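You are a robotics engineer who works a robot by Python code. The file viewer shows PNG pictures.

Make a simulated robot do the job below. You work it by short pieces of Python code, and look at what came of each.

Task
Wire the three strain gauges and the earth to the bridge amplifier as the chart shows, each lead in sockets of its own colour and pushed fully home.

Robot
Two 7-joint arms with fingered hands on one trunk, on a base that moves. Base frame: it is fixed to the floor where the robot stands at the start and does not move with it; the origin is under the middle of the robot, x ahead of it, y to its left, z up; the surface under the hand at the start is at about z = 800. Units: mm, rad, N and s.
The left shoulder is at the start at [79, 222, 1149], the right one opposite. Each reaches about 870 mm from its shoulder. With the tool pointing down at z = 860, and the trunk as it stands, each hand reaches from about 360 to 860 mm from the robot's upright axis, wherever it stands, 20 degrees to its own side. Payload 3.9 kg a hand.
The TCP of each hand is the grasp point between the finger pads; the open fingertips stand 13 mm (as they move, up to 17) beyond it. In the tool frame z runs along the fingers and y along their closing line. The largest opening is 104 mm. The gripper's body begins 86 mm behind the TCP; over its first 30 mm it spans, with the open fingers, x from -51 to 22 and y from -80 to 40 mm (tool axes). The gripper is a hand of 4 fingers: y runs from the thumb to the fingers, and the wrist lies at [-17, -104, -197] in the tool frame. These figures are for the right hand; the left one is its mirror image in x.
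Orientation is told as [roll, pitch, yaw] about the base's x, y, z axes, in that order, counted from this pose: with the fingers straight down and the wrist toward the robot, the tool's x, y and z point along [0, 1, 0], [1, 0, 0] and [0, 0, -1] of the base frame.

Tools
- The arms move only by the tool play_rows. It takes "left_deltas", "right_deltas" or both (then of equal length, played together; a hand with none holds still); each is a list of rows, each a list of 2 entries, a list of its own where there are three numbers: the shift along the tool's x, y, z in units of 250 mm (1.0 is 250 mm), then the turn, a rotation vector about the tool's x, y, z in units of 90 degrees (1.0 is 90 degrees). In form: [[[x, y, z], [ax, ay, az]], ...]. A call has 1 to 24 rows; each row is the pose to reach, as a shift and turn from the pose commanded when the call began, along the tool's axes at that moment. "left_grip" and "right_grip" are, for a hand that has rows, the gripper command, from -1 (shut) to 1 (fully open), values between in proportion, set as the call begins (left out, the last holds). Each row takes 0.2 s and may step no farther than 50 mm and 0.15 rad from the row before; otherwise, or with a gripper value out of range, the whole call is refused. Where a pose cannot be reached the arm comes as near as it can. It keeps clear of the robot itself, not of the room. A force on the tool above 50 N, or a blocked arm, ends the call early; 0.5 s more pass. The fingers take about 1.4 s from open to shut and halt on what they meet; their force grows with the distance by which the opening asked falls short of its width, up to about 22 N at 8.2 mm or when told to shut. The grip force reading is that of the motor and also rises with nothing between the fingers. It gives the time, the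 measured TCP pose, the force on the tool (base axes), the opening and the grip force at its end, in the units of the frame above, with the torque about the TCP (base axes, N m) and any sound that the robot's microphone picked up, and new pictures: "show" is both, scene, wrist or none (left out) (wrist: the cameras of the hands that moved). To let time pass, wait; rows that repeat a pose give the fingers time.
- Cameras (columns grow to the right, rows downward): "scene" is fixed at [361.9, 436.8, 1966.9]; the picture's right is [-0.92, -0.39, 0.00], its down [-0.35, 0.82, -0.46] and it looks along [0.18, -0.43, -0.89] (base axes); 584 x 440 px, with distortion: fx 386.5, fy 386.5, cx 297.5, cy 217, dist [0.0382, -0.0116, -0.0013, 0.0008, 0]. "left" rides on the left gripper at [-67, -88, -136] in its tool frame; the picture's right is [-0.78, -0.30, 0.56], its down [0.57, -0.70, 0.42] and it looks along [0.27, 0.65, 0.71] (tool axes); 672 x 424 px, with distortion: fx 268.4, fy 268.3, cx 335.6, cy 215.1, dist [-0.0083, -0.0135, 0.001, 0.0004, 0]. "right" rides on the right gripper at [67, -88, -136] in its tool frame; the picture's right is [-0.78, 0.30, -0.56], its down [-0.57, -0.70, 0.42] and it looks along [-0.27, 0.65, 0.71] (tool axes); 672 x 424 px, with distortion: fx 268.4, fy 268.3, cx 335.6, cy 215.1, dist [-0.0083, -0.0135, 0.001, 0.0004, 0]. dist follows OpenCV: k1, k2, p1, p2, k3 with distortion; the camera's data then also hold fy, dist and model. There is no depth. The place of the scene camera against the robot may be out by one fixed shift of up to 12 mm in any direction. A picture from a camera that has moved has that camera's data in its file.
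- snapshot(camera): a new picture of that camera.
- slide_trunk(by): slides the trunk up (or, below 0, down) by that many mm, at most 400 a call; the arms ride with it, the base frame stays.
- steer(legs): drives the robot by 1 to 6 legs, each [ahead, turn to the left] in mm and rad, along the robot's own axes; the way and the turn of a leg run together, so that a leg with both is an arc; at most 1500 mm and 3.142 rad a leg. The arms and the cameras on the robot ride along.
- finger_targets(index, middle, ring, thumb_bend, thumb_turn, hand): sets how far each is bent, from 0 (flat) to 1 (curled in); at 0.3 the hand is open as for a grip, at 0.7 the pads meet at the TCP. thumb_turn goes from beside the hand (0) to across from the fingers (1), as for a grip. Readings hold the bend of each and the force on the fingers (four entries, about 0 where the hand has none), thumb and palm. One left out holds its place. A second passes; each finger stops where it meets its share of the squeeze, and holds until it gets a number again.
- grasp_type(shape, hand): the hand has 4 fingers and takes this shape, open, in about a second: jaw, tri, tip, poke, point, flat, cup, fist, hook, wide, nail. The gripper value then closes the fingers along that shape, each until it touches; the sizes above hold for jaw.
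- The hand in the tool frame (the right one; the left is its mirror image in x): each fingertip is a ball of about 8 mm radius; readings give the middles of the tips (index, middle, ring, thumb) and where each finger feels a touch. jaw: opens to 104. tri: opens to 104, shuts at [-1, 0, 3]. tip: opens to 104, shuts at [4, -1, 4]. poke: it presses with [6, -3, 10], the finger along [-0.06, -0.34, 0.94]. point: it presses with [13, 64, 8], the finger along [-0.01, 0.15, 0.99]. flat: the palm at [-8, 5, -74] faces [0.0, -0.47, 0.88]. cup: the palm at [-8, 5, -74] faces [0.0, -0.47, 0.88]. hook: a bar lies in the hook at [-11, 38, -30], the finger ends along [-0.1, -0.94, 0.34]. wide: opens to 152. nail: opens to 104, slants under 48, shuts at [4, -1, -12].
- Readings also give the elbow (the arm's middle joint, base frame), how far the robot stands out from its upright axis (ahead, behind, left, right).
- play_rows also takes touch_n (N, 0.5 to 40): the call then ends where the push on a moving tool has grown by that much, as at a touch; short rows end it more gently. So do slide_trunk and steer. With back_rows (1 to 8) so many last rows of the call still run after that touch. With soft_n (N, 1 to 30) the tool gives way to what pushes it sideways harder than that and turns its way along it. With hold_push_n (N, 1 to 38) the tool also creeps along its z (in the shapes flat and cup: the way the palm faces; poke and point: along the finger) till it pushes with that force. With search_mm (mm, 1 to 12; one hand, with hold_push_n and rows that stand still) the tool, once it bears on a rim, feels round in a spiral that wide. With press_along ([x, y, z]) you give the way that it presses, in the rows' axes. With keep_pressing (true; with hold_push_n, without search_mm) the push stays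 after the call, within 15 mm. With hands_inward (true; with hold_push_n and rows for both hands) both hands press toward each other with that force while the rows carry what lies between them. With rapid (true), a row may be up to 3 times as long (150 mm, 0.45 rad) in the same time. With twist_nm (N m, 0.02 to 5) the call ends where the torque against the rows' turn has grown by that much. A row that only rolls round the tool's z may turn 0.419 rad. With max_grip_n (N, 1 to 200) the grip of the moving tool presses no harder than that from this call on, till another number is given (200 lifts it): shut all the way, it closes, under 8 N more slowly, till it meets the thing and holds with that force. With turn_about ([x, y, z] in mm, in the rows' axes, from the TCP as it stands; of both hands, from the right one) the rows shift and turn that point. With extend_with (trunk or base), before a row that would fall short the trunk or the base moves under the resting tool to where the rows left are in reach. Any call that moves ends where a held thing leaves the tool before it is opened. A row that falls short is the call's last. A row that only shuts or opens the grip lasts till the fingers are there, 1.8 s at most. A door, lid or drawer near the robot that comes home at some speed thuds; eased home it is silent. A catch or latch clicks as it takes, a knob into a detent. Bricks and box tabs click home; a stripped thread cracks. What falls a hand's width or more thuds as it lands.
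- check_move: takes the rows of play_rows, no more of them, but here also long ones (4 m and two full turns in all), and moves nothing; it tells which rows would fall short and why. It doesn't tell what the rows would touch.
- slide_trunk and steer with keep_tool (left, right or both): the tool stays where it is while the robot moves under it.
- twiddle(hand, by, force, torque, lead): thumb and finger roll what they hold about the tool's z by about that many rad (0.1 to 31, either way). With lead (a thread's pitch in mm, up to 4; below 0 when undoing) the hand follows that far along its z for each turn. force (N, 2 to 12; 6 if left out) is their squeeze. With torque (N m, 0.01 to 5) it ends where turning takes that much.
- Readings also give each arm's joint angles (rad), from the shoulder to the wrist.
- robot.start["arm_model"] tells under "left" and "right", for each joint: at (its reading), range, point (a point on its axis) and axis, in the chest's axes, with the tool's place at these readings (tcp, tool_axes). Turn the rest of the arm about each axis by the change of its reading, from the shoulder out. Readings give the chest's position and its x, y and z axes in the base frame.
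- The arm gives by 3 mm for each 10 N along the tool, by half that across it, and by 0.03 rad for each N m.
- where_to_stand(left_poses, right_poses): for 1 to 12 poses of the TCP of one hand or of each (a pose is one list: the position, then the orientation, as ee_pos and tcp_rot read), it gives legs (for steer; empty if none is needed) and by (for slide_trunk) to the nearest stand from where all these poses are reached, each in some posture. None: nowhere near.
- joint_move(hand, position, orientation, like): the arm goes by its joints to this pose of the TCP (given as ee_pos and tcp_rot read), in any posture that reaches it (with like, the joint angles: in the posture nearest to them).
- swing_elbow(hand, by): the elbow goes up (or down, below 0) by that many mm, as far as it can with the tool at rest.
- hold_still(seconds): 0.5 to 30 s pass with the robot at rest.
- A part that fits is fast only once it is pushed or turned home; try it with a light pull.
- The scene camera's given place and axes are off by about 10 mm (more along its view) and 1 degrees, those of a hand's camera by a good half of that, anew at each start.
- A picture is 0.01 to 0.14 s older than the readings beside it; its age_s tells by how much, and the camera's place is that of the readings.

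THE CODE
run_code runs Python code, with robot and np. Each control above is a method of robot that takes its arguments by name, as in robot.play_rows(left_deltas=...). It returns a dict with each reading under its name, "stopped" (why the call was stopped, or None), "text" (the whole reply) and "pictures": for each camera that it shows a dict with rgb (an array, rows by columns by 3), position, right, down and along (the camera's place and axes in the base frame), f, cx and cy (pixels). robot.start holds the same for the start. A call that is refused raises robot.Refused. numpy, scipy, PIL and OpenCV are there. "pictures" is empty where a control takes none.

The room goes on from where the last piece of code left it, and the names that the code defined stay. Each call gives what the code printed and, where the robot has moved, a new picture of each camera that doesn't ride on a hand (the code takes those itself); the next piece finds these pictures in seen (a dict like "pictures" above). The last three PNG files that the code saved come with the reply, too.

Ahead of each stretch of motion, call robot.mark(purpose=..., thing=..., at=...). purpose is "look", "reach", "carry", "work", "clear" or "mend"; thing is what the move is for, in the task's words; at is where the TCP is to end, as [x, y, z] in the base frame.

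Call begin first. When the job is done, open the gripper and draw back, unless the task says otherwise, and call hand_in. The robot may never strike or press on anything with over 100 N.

Request:
begin()

```text
The code runs in /workdir/runs/start0.
time_s: 0.0
left_ee_pos: [522.1, 308.7, 1075.8]
left_tcp_rot: [0.001, -0.001, 0.0]
left_contact_force: [-0.4, 0.7, -0.3]
left_wrist_torque: [0.01, -0.05, 0.0]
left_finger_gap: 103.5
left_grip_force: 0.1
left_shape: jaw
left_bend: [0.3, 0.3, 0.3, 0.3, 0.98]
left_finger forces: [0.0, 0.0, 0.0, 0.0, 0.0, 0.0]
left_fingertips: [[-11.7, 58.7, 3.0], [10.9, 59.9, 3.7], [35.2, 59.7, -0.3], [0.2, -60.5, 0.9]]
left_joint angles: [0.436, 1.065, 0.061, 2.251, 1.021, -1.765, 0.672]
left_elbow: [193.9, 466.1, 1044.1]
right_ee_pos: [494.0, -106.7, 1055.6]
right_tcp_rot: [-0.002, 0.0, 0.0]
right_contact_force: [-0.8, 0.4, 0.4]
right_wrist_torque: [-0.01, -0.02, 0.01]
right_finger_gap: 103.6
right_grip_force: 0.1
right_shape: jaw
right_bend: [0.3, 0.3, 0.3, 0.3, 0.98]
right_finger forces: [0.0, 0.0, 0.0, 0.0, 0.1, 0.0]
right_fingertips: [[11.1, 59.3, 2.7], [-11.2, 60.1, 3.8], [-35.4, 59.2, -0.1], [-0.2, -59.9, 0.9]]
right_joint angles: [1.161, 1.169, -0.681, 2.086, -1.983, 1.623, -2.087]
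right_elbow: [278.6, -435.8, 1166.1]
trunk travel left (down, up): [-600.0, 340.0]
robot x, y, heading: [1.1, -2.3, -0.001]
stands out: [599.0, 235.0, 548.0, 509.0]
chest position: [0.7, 0.1, 1146.2]
chest axes: [[1.0, 0.0, -0.0002], [0.0, 1.0, 0.0], [0.0002, 0.0, 1.0]]
at 0 s; pictures: scene
```

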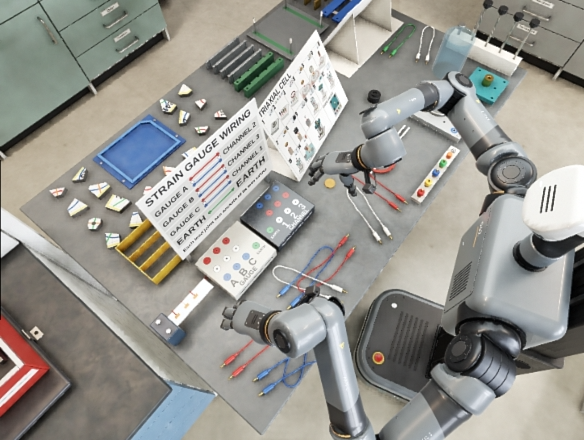

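```python
from PIL import Image
import cv2, json
print(robot.start.keys())
def save(p,name,scale=1,box=None):
    im=Image.fromarray(np.asarray(p['rgb']).astype(np.uint8))
    if box: im=im.crop(box)
    if scale!=1: im=im.resize((int(im.width*scale),int(im.height*scale)),Image.LANCZOS)
    im.save(name)
S=robot.snapshot(camera='scene'); print(S.keys())
L=robot.snapshot(camera='left'); R=robot.snapshot(camera='right')
for p in (S,L,R):
    for k,v in p['pictures'].items(): print(k,{a:b for a,b in v.items() if a!='rgb'})
save(S['pictures']['scene'],'s.png',4,(120,80,420,420))
save(L['pictures']['left'],'l.png',2); save(R['pictures']['right'],'r.png',2)
print(robot.start['arm_model'])
```

```text
dict_keys(['stopped', 'text', 'time_s', 'left_ee_pos', 'left_tcp_rot', 'left_contact_force', 'left_wrist_torque', 'left_finger_gap', 'left_grip_force', 'left_shape', 'left_bend', 'left_finger forces', 'left_fingertips', 'left_joint angles', 'left_elbow', 'right_ee_pos', 'right_tcp_rot', 'right_contact_force', 'right_wrist_torque', 'right_finger_gap', 'right_grip_force', 'right_shape', 'right_bend', 'right_finger forces', 'right_fingertips', 'right_joint angles', 'right_elbow', 'trunk travel left (down, up)', 'robot x, y, heading', 'stands out', 'chest position', 'chest axes', 'pictures', 'arm_model'])
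dict_keys(['stopped', 'text', 'taken', 'pictures'])
scene {'position': array([ 361.9,  436.8, 1966.9]), 'right': array([-0.9204, -0.3909,  0.    ]), 'down': array([-0.3467,  0.8164, -0.4619]), 'along': array([ 0.1806, -0.4252, -0.8869]), 'f': 386.5, 'cx': 297.5, 'cy': 217.0, 'fy': 386.5, 'dist': array([ 0.0382, -0.0116, -0.0013,  0.0008,  0.    ]), 'model': 'radial', 'age_s': 0.099}
left {'position': array([ 434.7,  241.7, 1211. ]), 'right': array([-0.2953, -0.7766, -0.5566]), 'down': array([-0.7022,  0.5714, -0.4247]), 'along': array([ 0.6478,  0.2655, -0.714 ]), 'f': 268.4, 'cx': 335.6, 'cy': 215.1, 'fy': 268.3, 'dist': array([-0.0083, -0.0135,  0.001 ,  0.0004,  0.    ]), 'model': 'radial', 'age_s': 0.04}
right {'position': array([ 403.1,  -38.6, 1193. ]), 'right': array([ 0.2945, -0.7764,  0.5573]), 'down': array([-0.7026, -0.5712, -0.4245]), 'along': array([ 0.6478, -0.2666, -0.7136]), 'f': 268.4, 'cx': 335.6, 'cy': 215.1, 'fy': 268.3, 'dist': array([-0.0083, -0.0135,  0.001 ,  0.0004,  0.    ]), 'model': 'radial', 'age_s': 0.033}
{'left': {'at': [0.43598, 1.06413, 0.06021, 2.25078, 1.02067, -1.76453, 0.67195], 'range': [[-1.15192, 2.96706], [-0.40143, 2.56563], [-2.56563, 2.56563], [0.03491, 2.51327], [-2.86234, 2.86234], [-2.00713, 2.00713], [-3.00197, 3.00197]], 'point': [[69.8, 153.5, 0.1], [78.5, 222.4, 1.9], [104.9, 296.6, -34.6], [193.1, 466.7, -106.2], [271.1, 418.1, -40.4], [417.1, 324.8, 125.4], [450.2, 324.9, 81.5]], 'axis': [[0.0001, -0.9553, -0.2956], [0.9064, -0.1248, 0.4036], [-0.305, -0.8544, 0.4206], [0.3464, -0.5109, -0.7867], [-0.498, 0.6106, -0.6158], [-0.4966, -0.7829, -0.3747], [-0.6017, -0.0005, 0.7987]], 'slides': [False, False, False, False, False, False, False], 'tcp': [521.5, 308.1, -71.1], 'tool_axes': [[-0.0008, 1.0, 0.0001], [1.0, 0.0008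, -0.0001], [-0.0001, 0.0001, -1.0]]}, 'right': {'at': [1.15977, 1.16885, -0.6812, 2.08567, -1.982, 1.62263, -2.08706], 'range': [[-1.15192, 2.96706], [-0.40143, 2.56563], [-2.56563, 2.56563], [0.03491, 2.51327], [-2.86234, 2.86234], [-2.00713, 2.00713], [-3.00197, 3.00197]], 'point': [[69.8, -153.6, 0.1], [88.6, -219.5, 11.9], [140.0, -289.4, 10.1], [282.2, -436.3, 17.1], [348.1, -354.5, 59.0], [389.3, -122.8, 105.1], [422.4, -122.8, 61.2]], 'axis': [[-0.0001, -0.9554, 0.2955], [-0.3993, -0.2709, -0.8759], [0.5919, -0.8057, -0.0207], [-0.2924, -0.2386, 0.9261], [0.3623, 0.8686, 0.3381], [-0.6945, 0.4935, -0.5236], [0.6021, 0.0, -0.7984]], 'slides': [False, False, False, False, False, False, False], 'tcp': [493.8, -106.0, -91.4], 'tool_axes': [[-0.0001, 1.0, -0.0001], [1.0, 0.0001, 0.0003], [0.0003, -0.0001, -1.0]]}}
at 0 s; pictures: s.png, l.png, r.png
```

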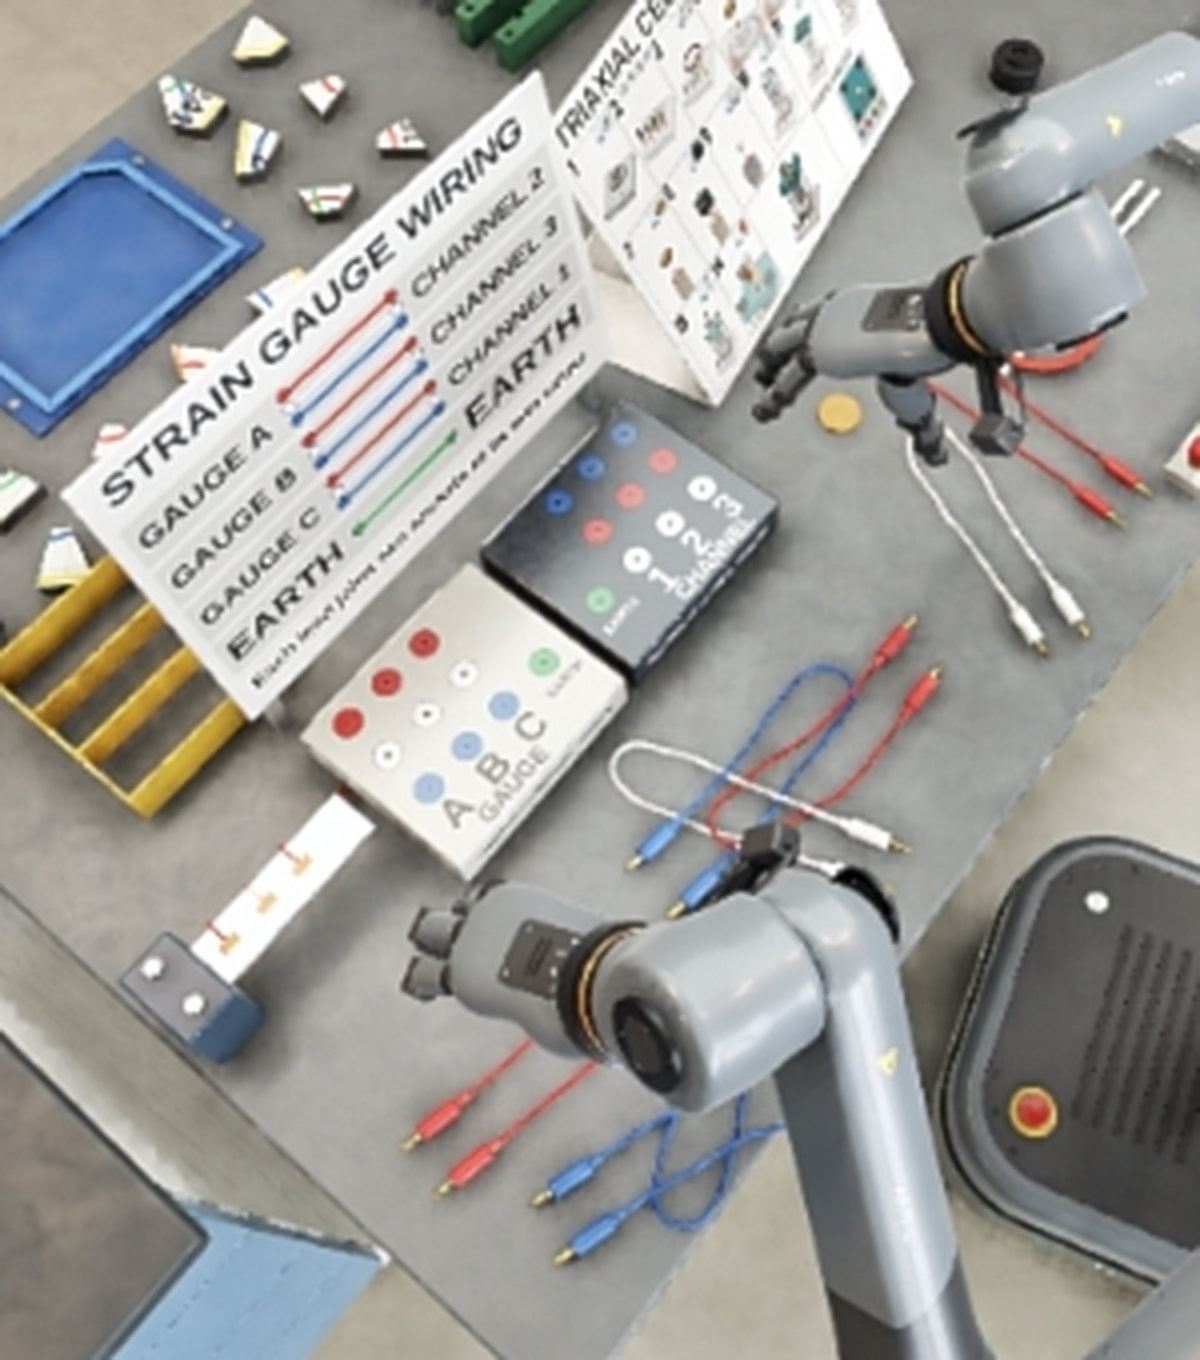

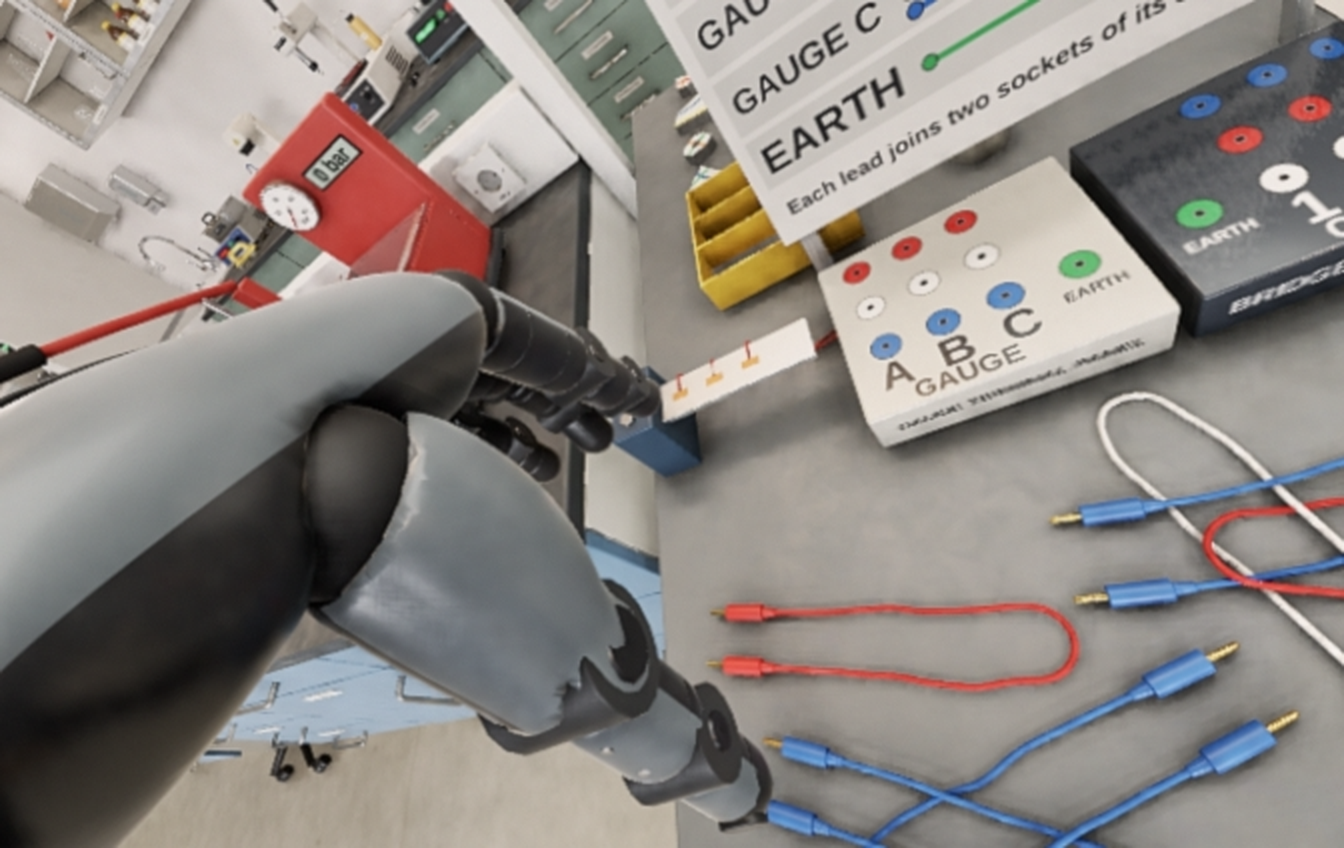

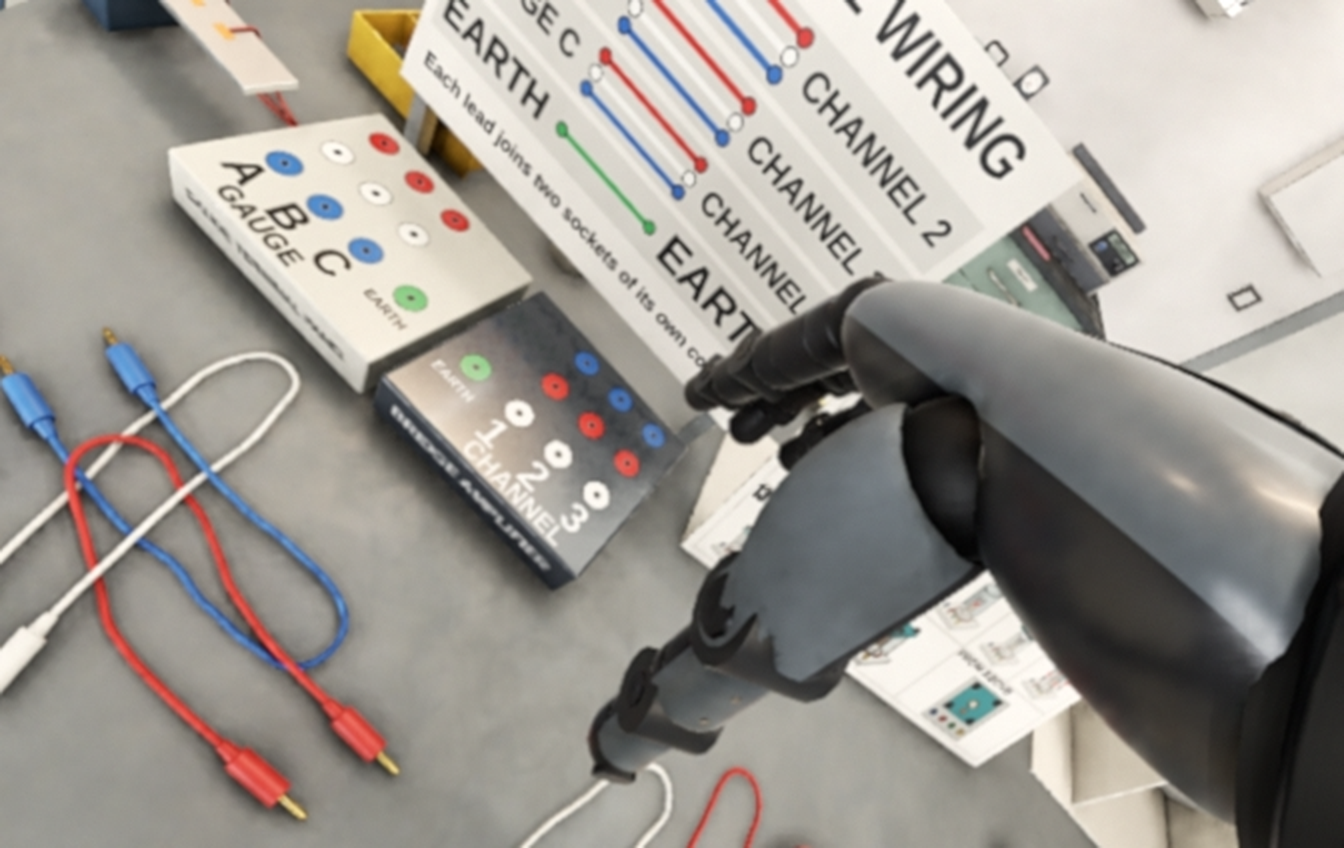

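```python
S0=S['pictures']['scene'];L0=L['pictures']['left'];R0=R['pictures']['right']
save(S0,'s.png',5,(300,0,560,260))
save(R0,'r.png',5,(190,0,560,200))
save(S0,'s2.png',2.5)
```

```text
at 0 s; pictures: s.png, r.png, s2.png
```

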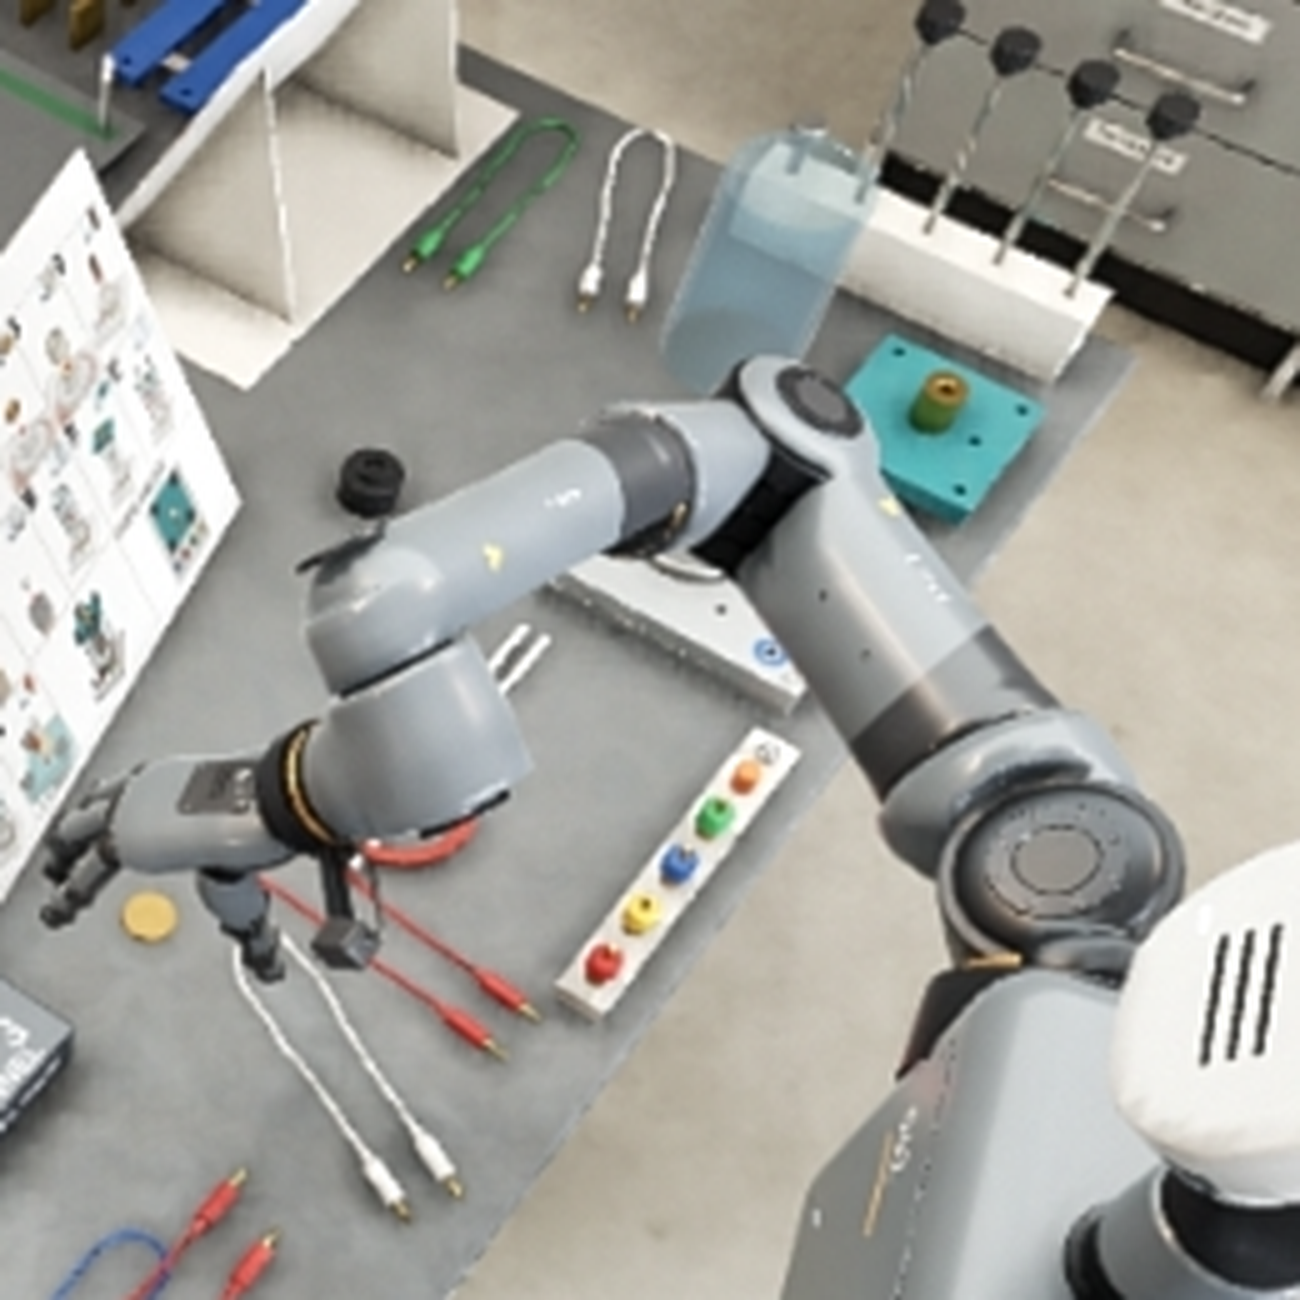

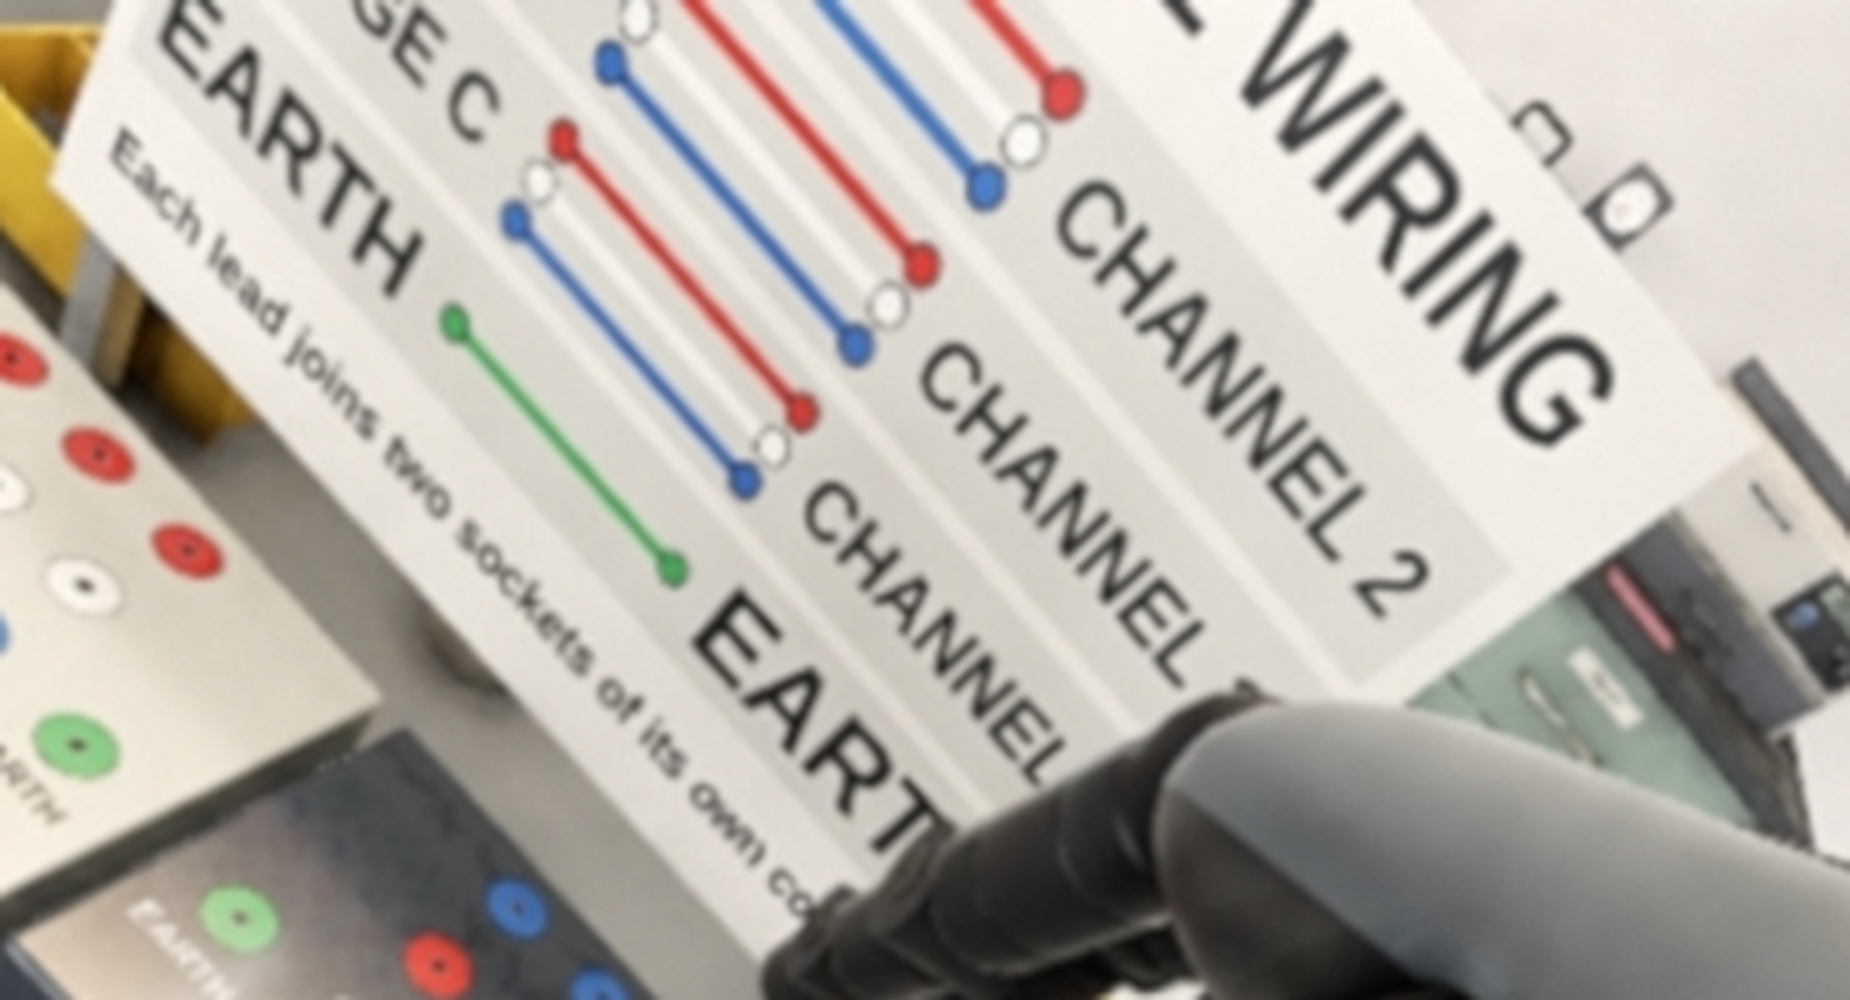

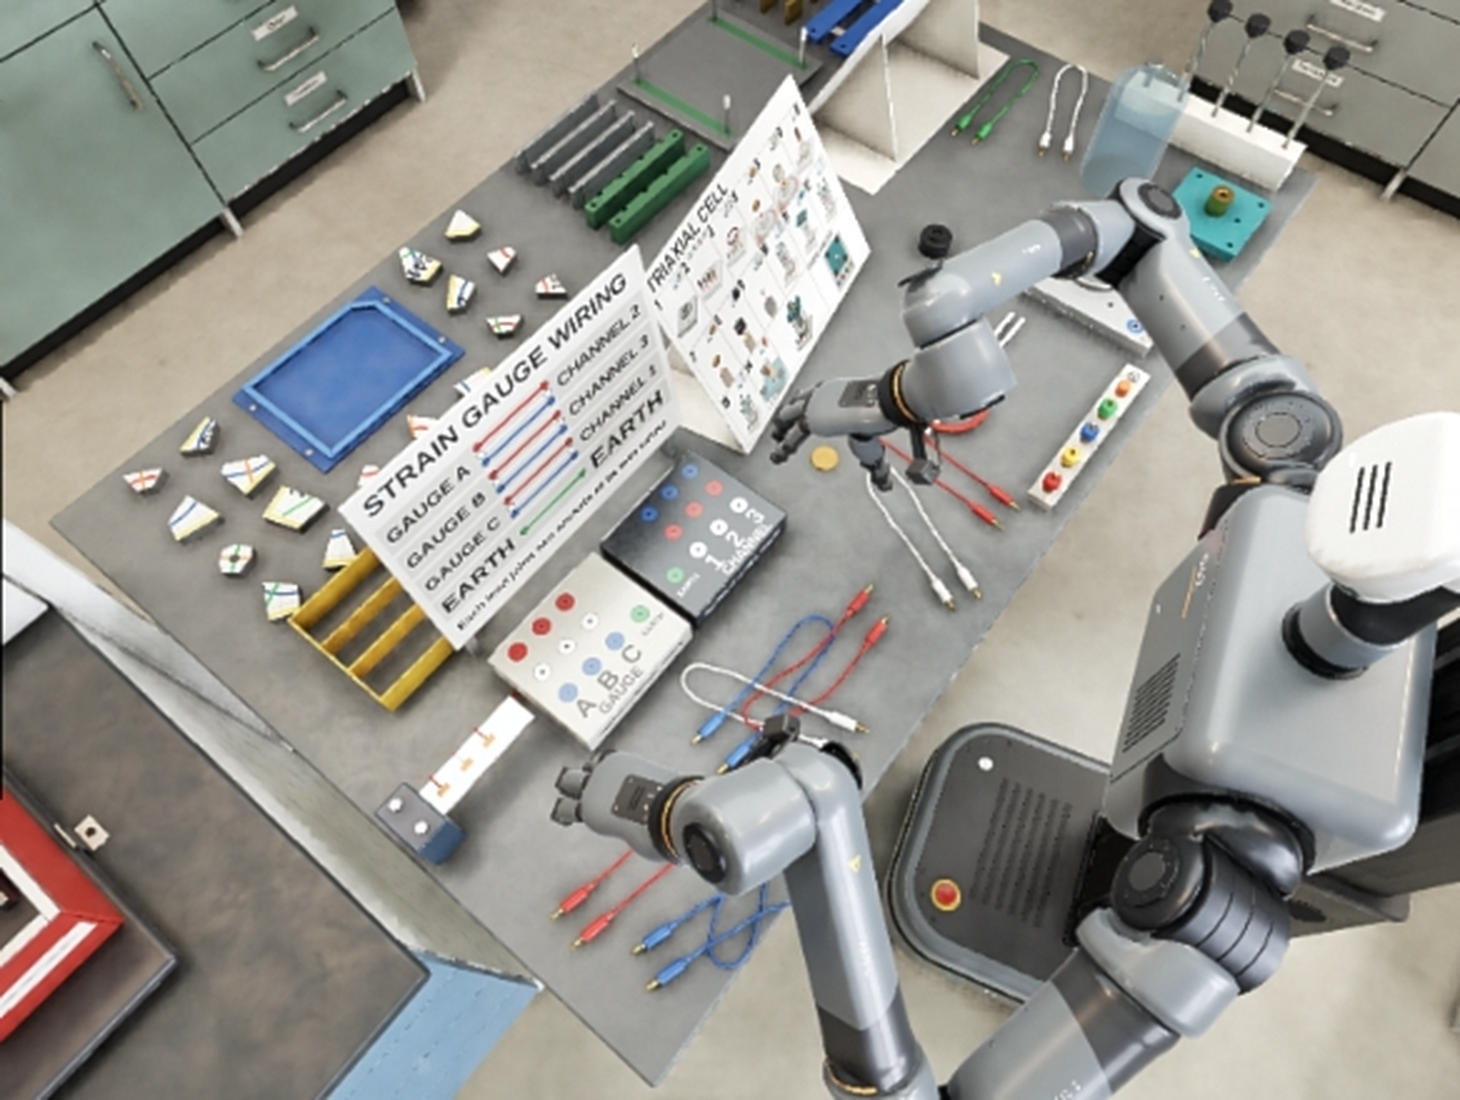

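```python
np.set_printoptions(precision=2,suppress=True,linewidth=150)
from scipy.spatial.transform import Rotation as Rot
from scipy.optimize import least_squares
def K(p): return np.array([[p['f'],0,p['cx']],[0,p.get('fy',p['f']),p['cy']],[0,0,1.]])
def Rc(p):
    M=np.array([p['right'],p['down'],p['along']],float).T
    u,s,vt=np.linalg.svd(M); return u@vt
def ray(p,uv):
    n=cv2.undistortPoints(np.array(uv,float).reshape(-1,1,2),K(p),np.array(p['dist'],float)).reshape(-1,2)
    d=np.c_[n,np.ones(len(n))]@Rc(p).T
    d/=np.linalg.norm(d,axis=1)[:,None]
    return d if np.ndim(uv)>1 else d[0]
def onz(p,uv,z):
    d=ray(p,uv); o=np.array(p['position'])
    return o+d*((z-o[2])/d[...,2])[...,None]
def proj(p,X):
    X=np.array(X,float); c=(X.reshape(-1,3)-p['position'])@Rc(p)
    x=c[:,0]/c[:,2];y=c[:,1]/c[:,2];k1,k2,p1,p2,k3=p['dist'];r2=x*x+y*y
    g=1+k1*r2+k2*r2*r2
    u=x*g+2*p1*x*y+p2*(r2+2*x*x); v=y*g+p1*(r2+2*y*y)+2*p2*x*y
    o=np.c_[u*p['f']+p['cx'],v*p['fy']+p['cy']]
    return o if X.ndim>1 else o[0]
def tri(obs):
    A=np.zeros((3,3));b=np.zeros(3)
    for p,uv in obs:
        d=ray(p,uv);M=np.eye(3)-np.outer(d,d);A+=M;b+=M@p['position']
    X=np.linalg.solve(A,b)
    return X,[np.linalg.norm(proj(p,X)-uv) for p,uv in obs]
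def ortho(p,z,x0,x1,y0,y1,s=2,grid=50,name=None):
    # picture: up = +x, left = +y
    xs=np.arange(x1,x0,-1/s);ys=np.arange(y1,y0,-1/s)
    Y,X=np.meshgrid(ys,xs)
    P=np.c_[X.ravel(),Y.ravel(),np.full(X.size,z)]
    uv=proj(p,P); c=(P-p['position'])@Rc(p)
    bad=(c[:,2]<=0)|(np.hypot(c[:,0],c[:,1])>1.8*c[:,2]); uv[bad]=-10
    uv=uv.reshape(X.shape+(2,)).astype(np.float32)
    im=cv2.remap(np.ascontiguousarray(p['rgb']).astype(np.uint8),uv[...,0],uv[...,1],cv2.INTER_CUBIC)
    if grid:
        ov=im.copy()
        for x in range(int(np.ceil(x0/grid)*grid),int(x1)+1,grid):
            r=int(round((x1-x)*s));cv2.line(ov,(0,r),(im.shape[1],r),(255,255,0),1)
        for y in range(int(np.ceil(y0/grid)*grid),int(y1)+1,grid):
            r=int(round((y1-y)*s));cv2.line(ov,(r,0),(r,im.shape[0]),(255,255,0),1)
        im=cv2.addWeighted(im,.7,ov,.3,0)
        for x in range(int(np.ceil(x0/grid)*grid),int(x1)+1,grid):
            cv2.putText(im,str(x),(2,int((x1-x)*s)-2),0,.45,(255,255,0),1)
        for y in range(int(np.ceil(y0/grid)*grid),int(y1)+1,grid):
            cv2.putText(im,str(y),(int((y1-y)*s)+2,12),0,.45,(255,255,0),1)
    if name: Image.fromarray(im).save(name)
    return im
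sockL={'Ar':(856,272),'Br':(906,247),'Cr':(960,221),'Aw':(871,307),'Bw':(923,282),'Cw':(982,256),'Ab':(886,346),'Bb':(943,321),'Cb':(1005,295),'Gg':(1080,263),'Eg':(1199,213),'1w':(1284,177),'1r':(1240,139),'2r':(1310,108),'1b':(1200,106),'2b':(1267,75),'3b':(1328,47)}
sockR={'Ar':(384,143),'Br':(419,181),'Cr':(455,220),'Aw':(338,152),'Bw':(375,193),'Cw':(413,234),'Ab':(284,163),'Bb':(324,206),'Cb':(366,250),'Gg':(410,298),'Eg':(475,367),'1w':(519,413),'2w':(558,454),'3w':(596,495),'1r':(555,386),'2r':(591,425),'3r':(626,463),'1b':(587,363),'2b':(620,399),'3b':(653,435)}
sockS={'Ar':(348,722),'Br':(386,682),'Cr':(424,642),'Aw':(387,754),'Bw':(426,714),'Cw':(464,673),'Ab':(429,788),'Bb':(467,746),'Cb':(505,705),'Gg':(543,662),'Eg':(600,599),'1w':(637,559),'2w':(670,523),'3w':(701,487),'1r':(597,531),'2r':(630,495),'3r':(662,460),'1b':(558,502),'2b':(591,467),'3b':(623,433)}
sockL={k:(np.array(v)+.5)/2-.5 for k,v in sockL.items()};sockR={k:(np.array(v)+.5)/2-.5 for k,v in sockR.items()}
sockS={k:(np.array(v)+.5)/4-.5+[120,80] for k,v in sockS.items()}
for k in sockR:
    if k in sockL: print(k,*tri([(L0,sockL[k]),(R0,sockR[k])]),tri([(L0,sockL[k]),(R0,sockR[k]),(S0,sockS[k])])[0], onz(S0,sockS[k],840))
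ortho(S0,805,200,950,-1000,600,1.1,100,'o.png');
ortho(L0,805,200,800,-100,600,2,50,'l.png');
ortho(R0,805,200,800,-400,400,2,50,'r.png');
```

```text
Ar [781.14 163.02 852.28] [np.float64(0.33368638316923394), np.float64(0.34911736798117576)] [780.5  158.51 856.38] [791.81 145.69 840.  ]
Br [768.34 122.5  854.05] [np.float64(0.25810345449179567), np.float64(0.258713304073261)] [769.49 118.34 856.61] [780.85 104.7  840.  ]
Cr [757.01  81.83 853.84] [np.float64(0.013871659912740687), np.float64(0.013295449616873492)] [758.7   77.43 855.95] [769.59  62.59 840.  ]
Aw [740.51 173.78 851.89] [np.float64(0.08393087229887353), np.float64(0.0895110891851386)] [740.42 169.3  856.  ] [751.45 157.02 840.  ]
Bw [728.97 133.7  852.57] [np.float64(0.18126164691728036), np.float64(0.1849884671264149)] [728.96 129.45 856.35] [739.36 116.28 840.  ]
Cw [716.09  92.93 853.76] [np.float64(0.23966294573719854), np.float64(0.23341378757658277)] [717.4   88.59 856.47] [728.04  73.99 840.  ]
Ab [700.37 185.5  850.77] [np.float64(0.04728620480372395), np.float64(0.051624177348025095)] [698.95 180.61 856.53] [709.03 168.63 840.  ]
Bb [687.96 144.82 852.77] [np.float64(0.05878307206965048), np.float64(0.06126330713420913)] [687.73 140.43 857.29] [697.96 127.32 840.  ]
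Cb [676.9  104.12 852.65] [np.float64(0.4515657543687457), np.float64(0.44795429328671643)] [676.72  99.82 856.99] [686.2  85.6 840. ]
Gg [663.05  59.72 854.35] [np.float64(0.46467586927038296), np.float64(0.4357289923178941)] [665.1   55.64 856.23] [674.86  41.19 840.  ]
Eg [644.35  -4.81 855.23] [np.float64(0.9290268393300519), np.float64(0.8040528997914934)] [647.25  -9.8  856.02] [656.66 -26.64 840.  ]
1w [631.62 -48.77 856.21] [np.float64(1.3335568959909851), np.float64(1.1014319968151152)] [635.34 -54.38 855.42] [644.09 -71.47 840.  ]
1r [671.3  -59.35 856.81] [np.float64(1.1908774826768374), np.float64(0.9743290347218401)] [676.18 -65.45 854.77] [685.23 -82.26 840.  ]
2r [659.71 -99.03 857.29] [np.float64(1.3464620208230025), np.float64(1.0663426021277933)] [ 665.73 -106.72  853.57] [ 674.24 -124.07  840.  ]
1b [711.75 -70.64 856.42] [np.float64(1.0097214287061325), np.float64(0.8193632585061135)] [717.69 -77.46 853.66] [726.78 -94.44 840.  ]
2b [ 699.29 -109.46  857.94] [np.float64(1.2526385854940731), np.float64(0.9849553258362876)] [ 706.88 -118.16  853.18] [ 715.79 -135.93  840.  ]
3b [ 687.19 -148.57  859.47] [np.float64(1.2553278050694021), np.float64(0.9602258098479465)] [ 696.42 -159.48  852.38] [ 704.89 -177.18  840.  ]
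at 0 s; pictures: o.png, l.png, r.png
```

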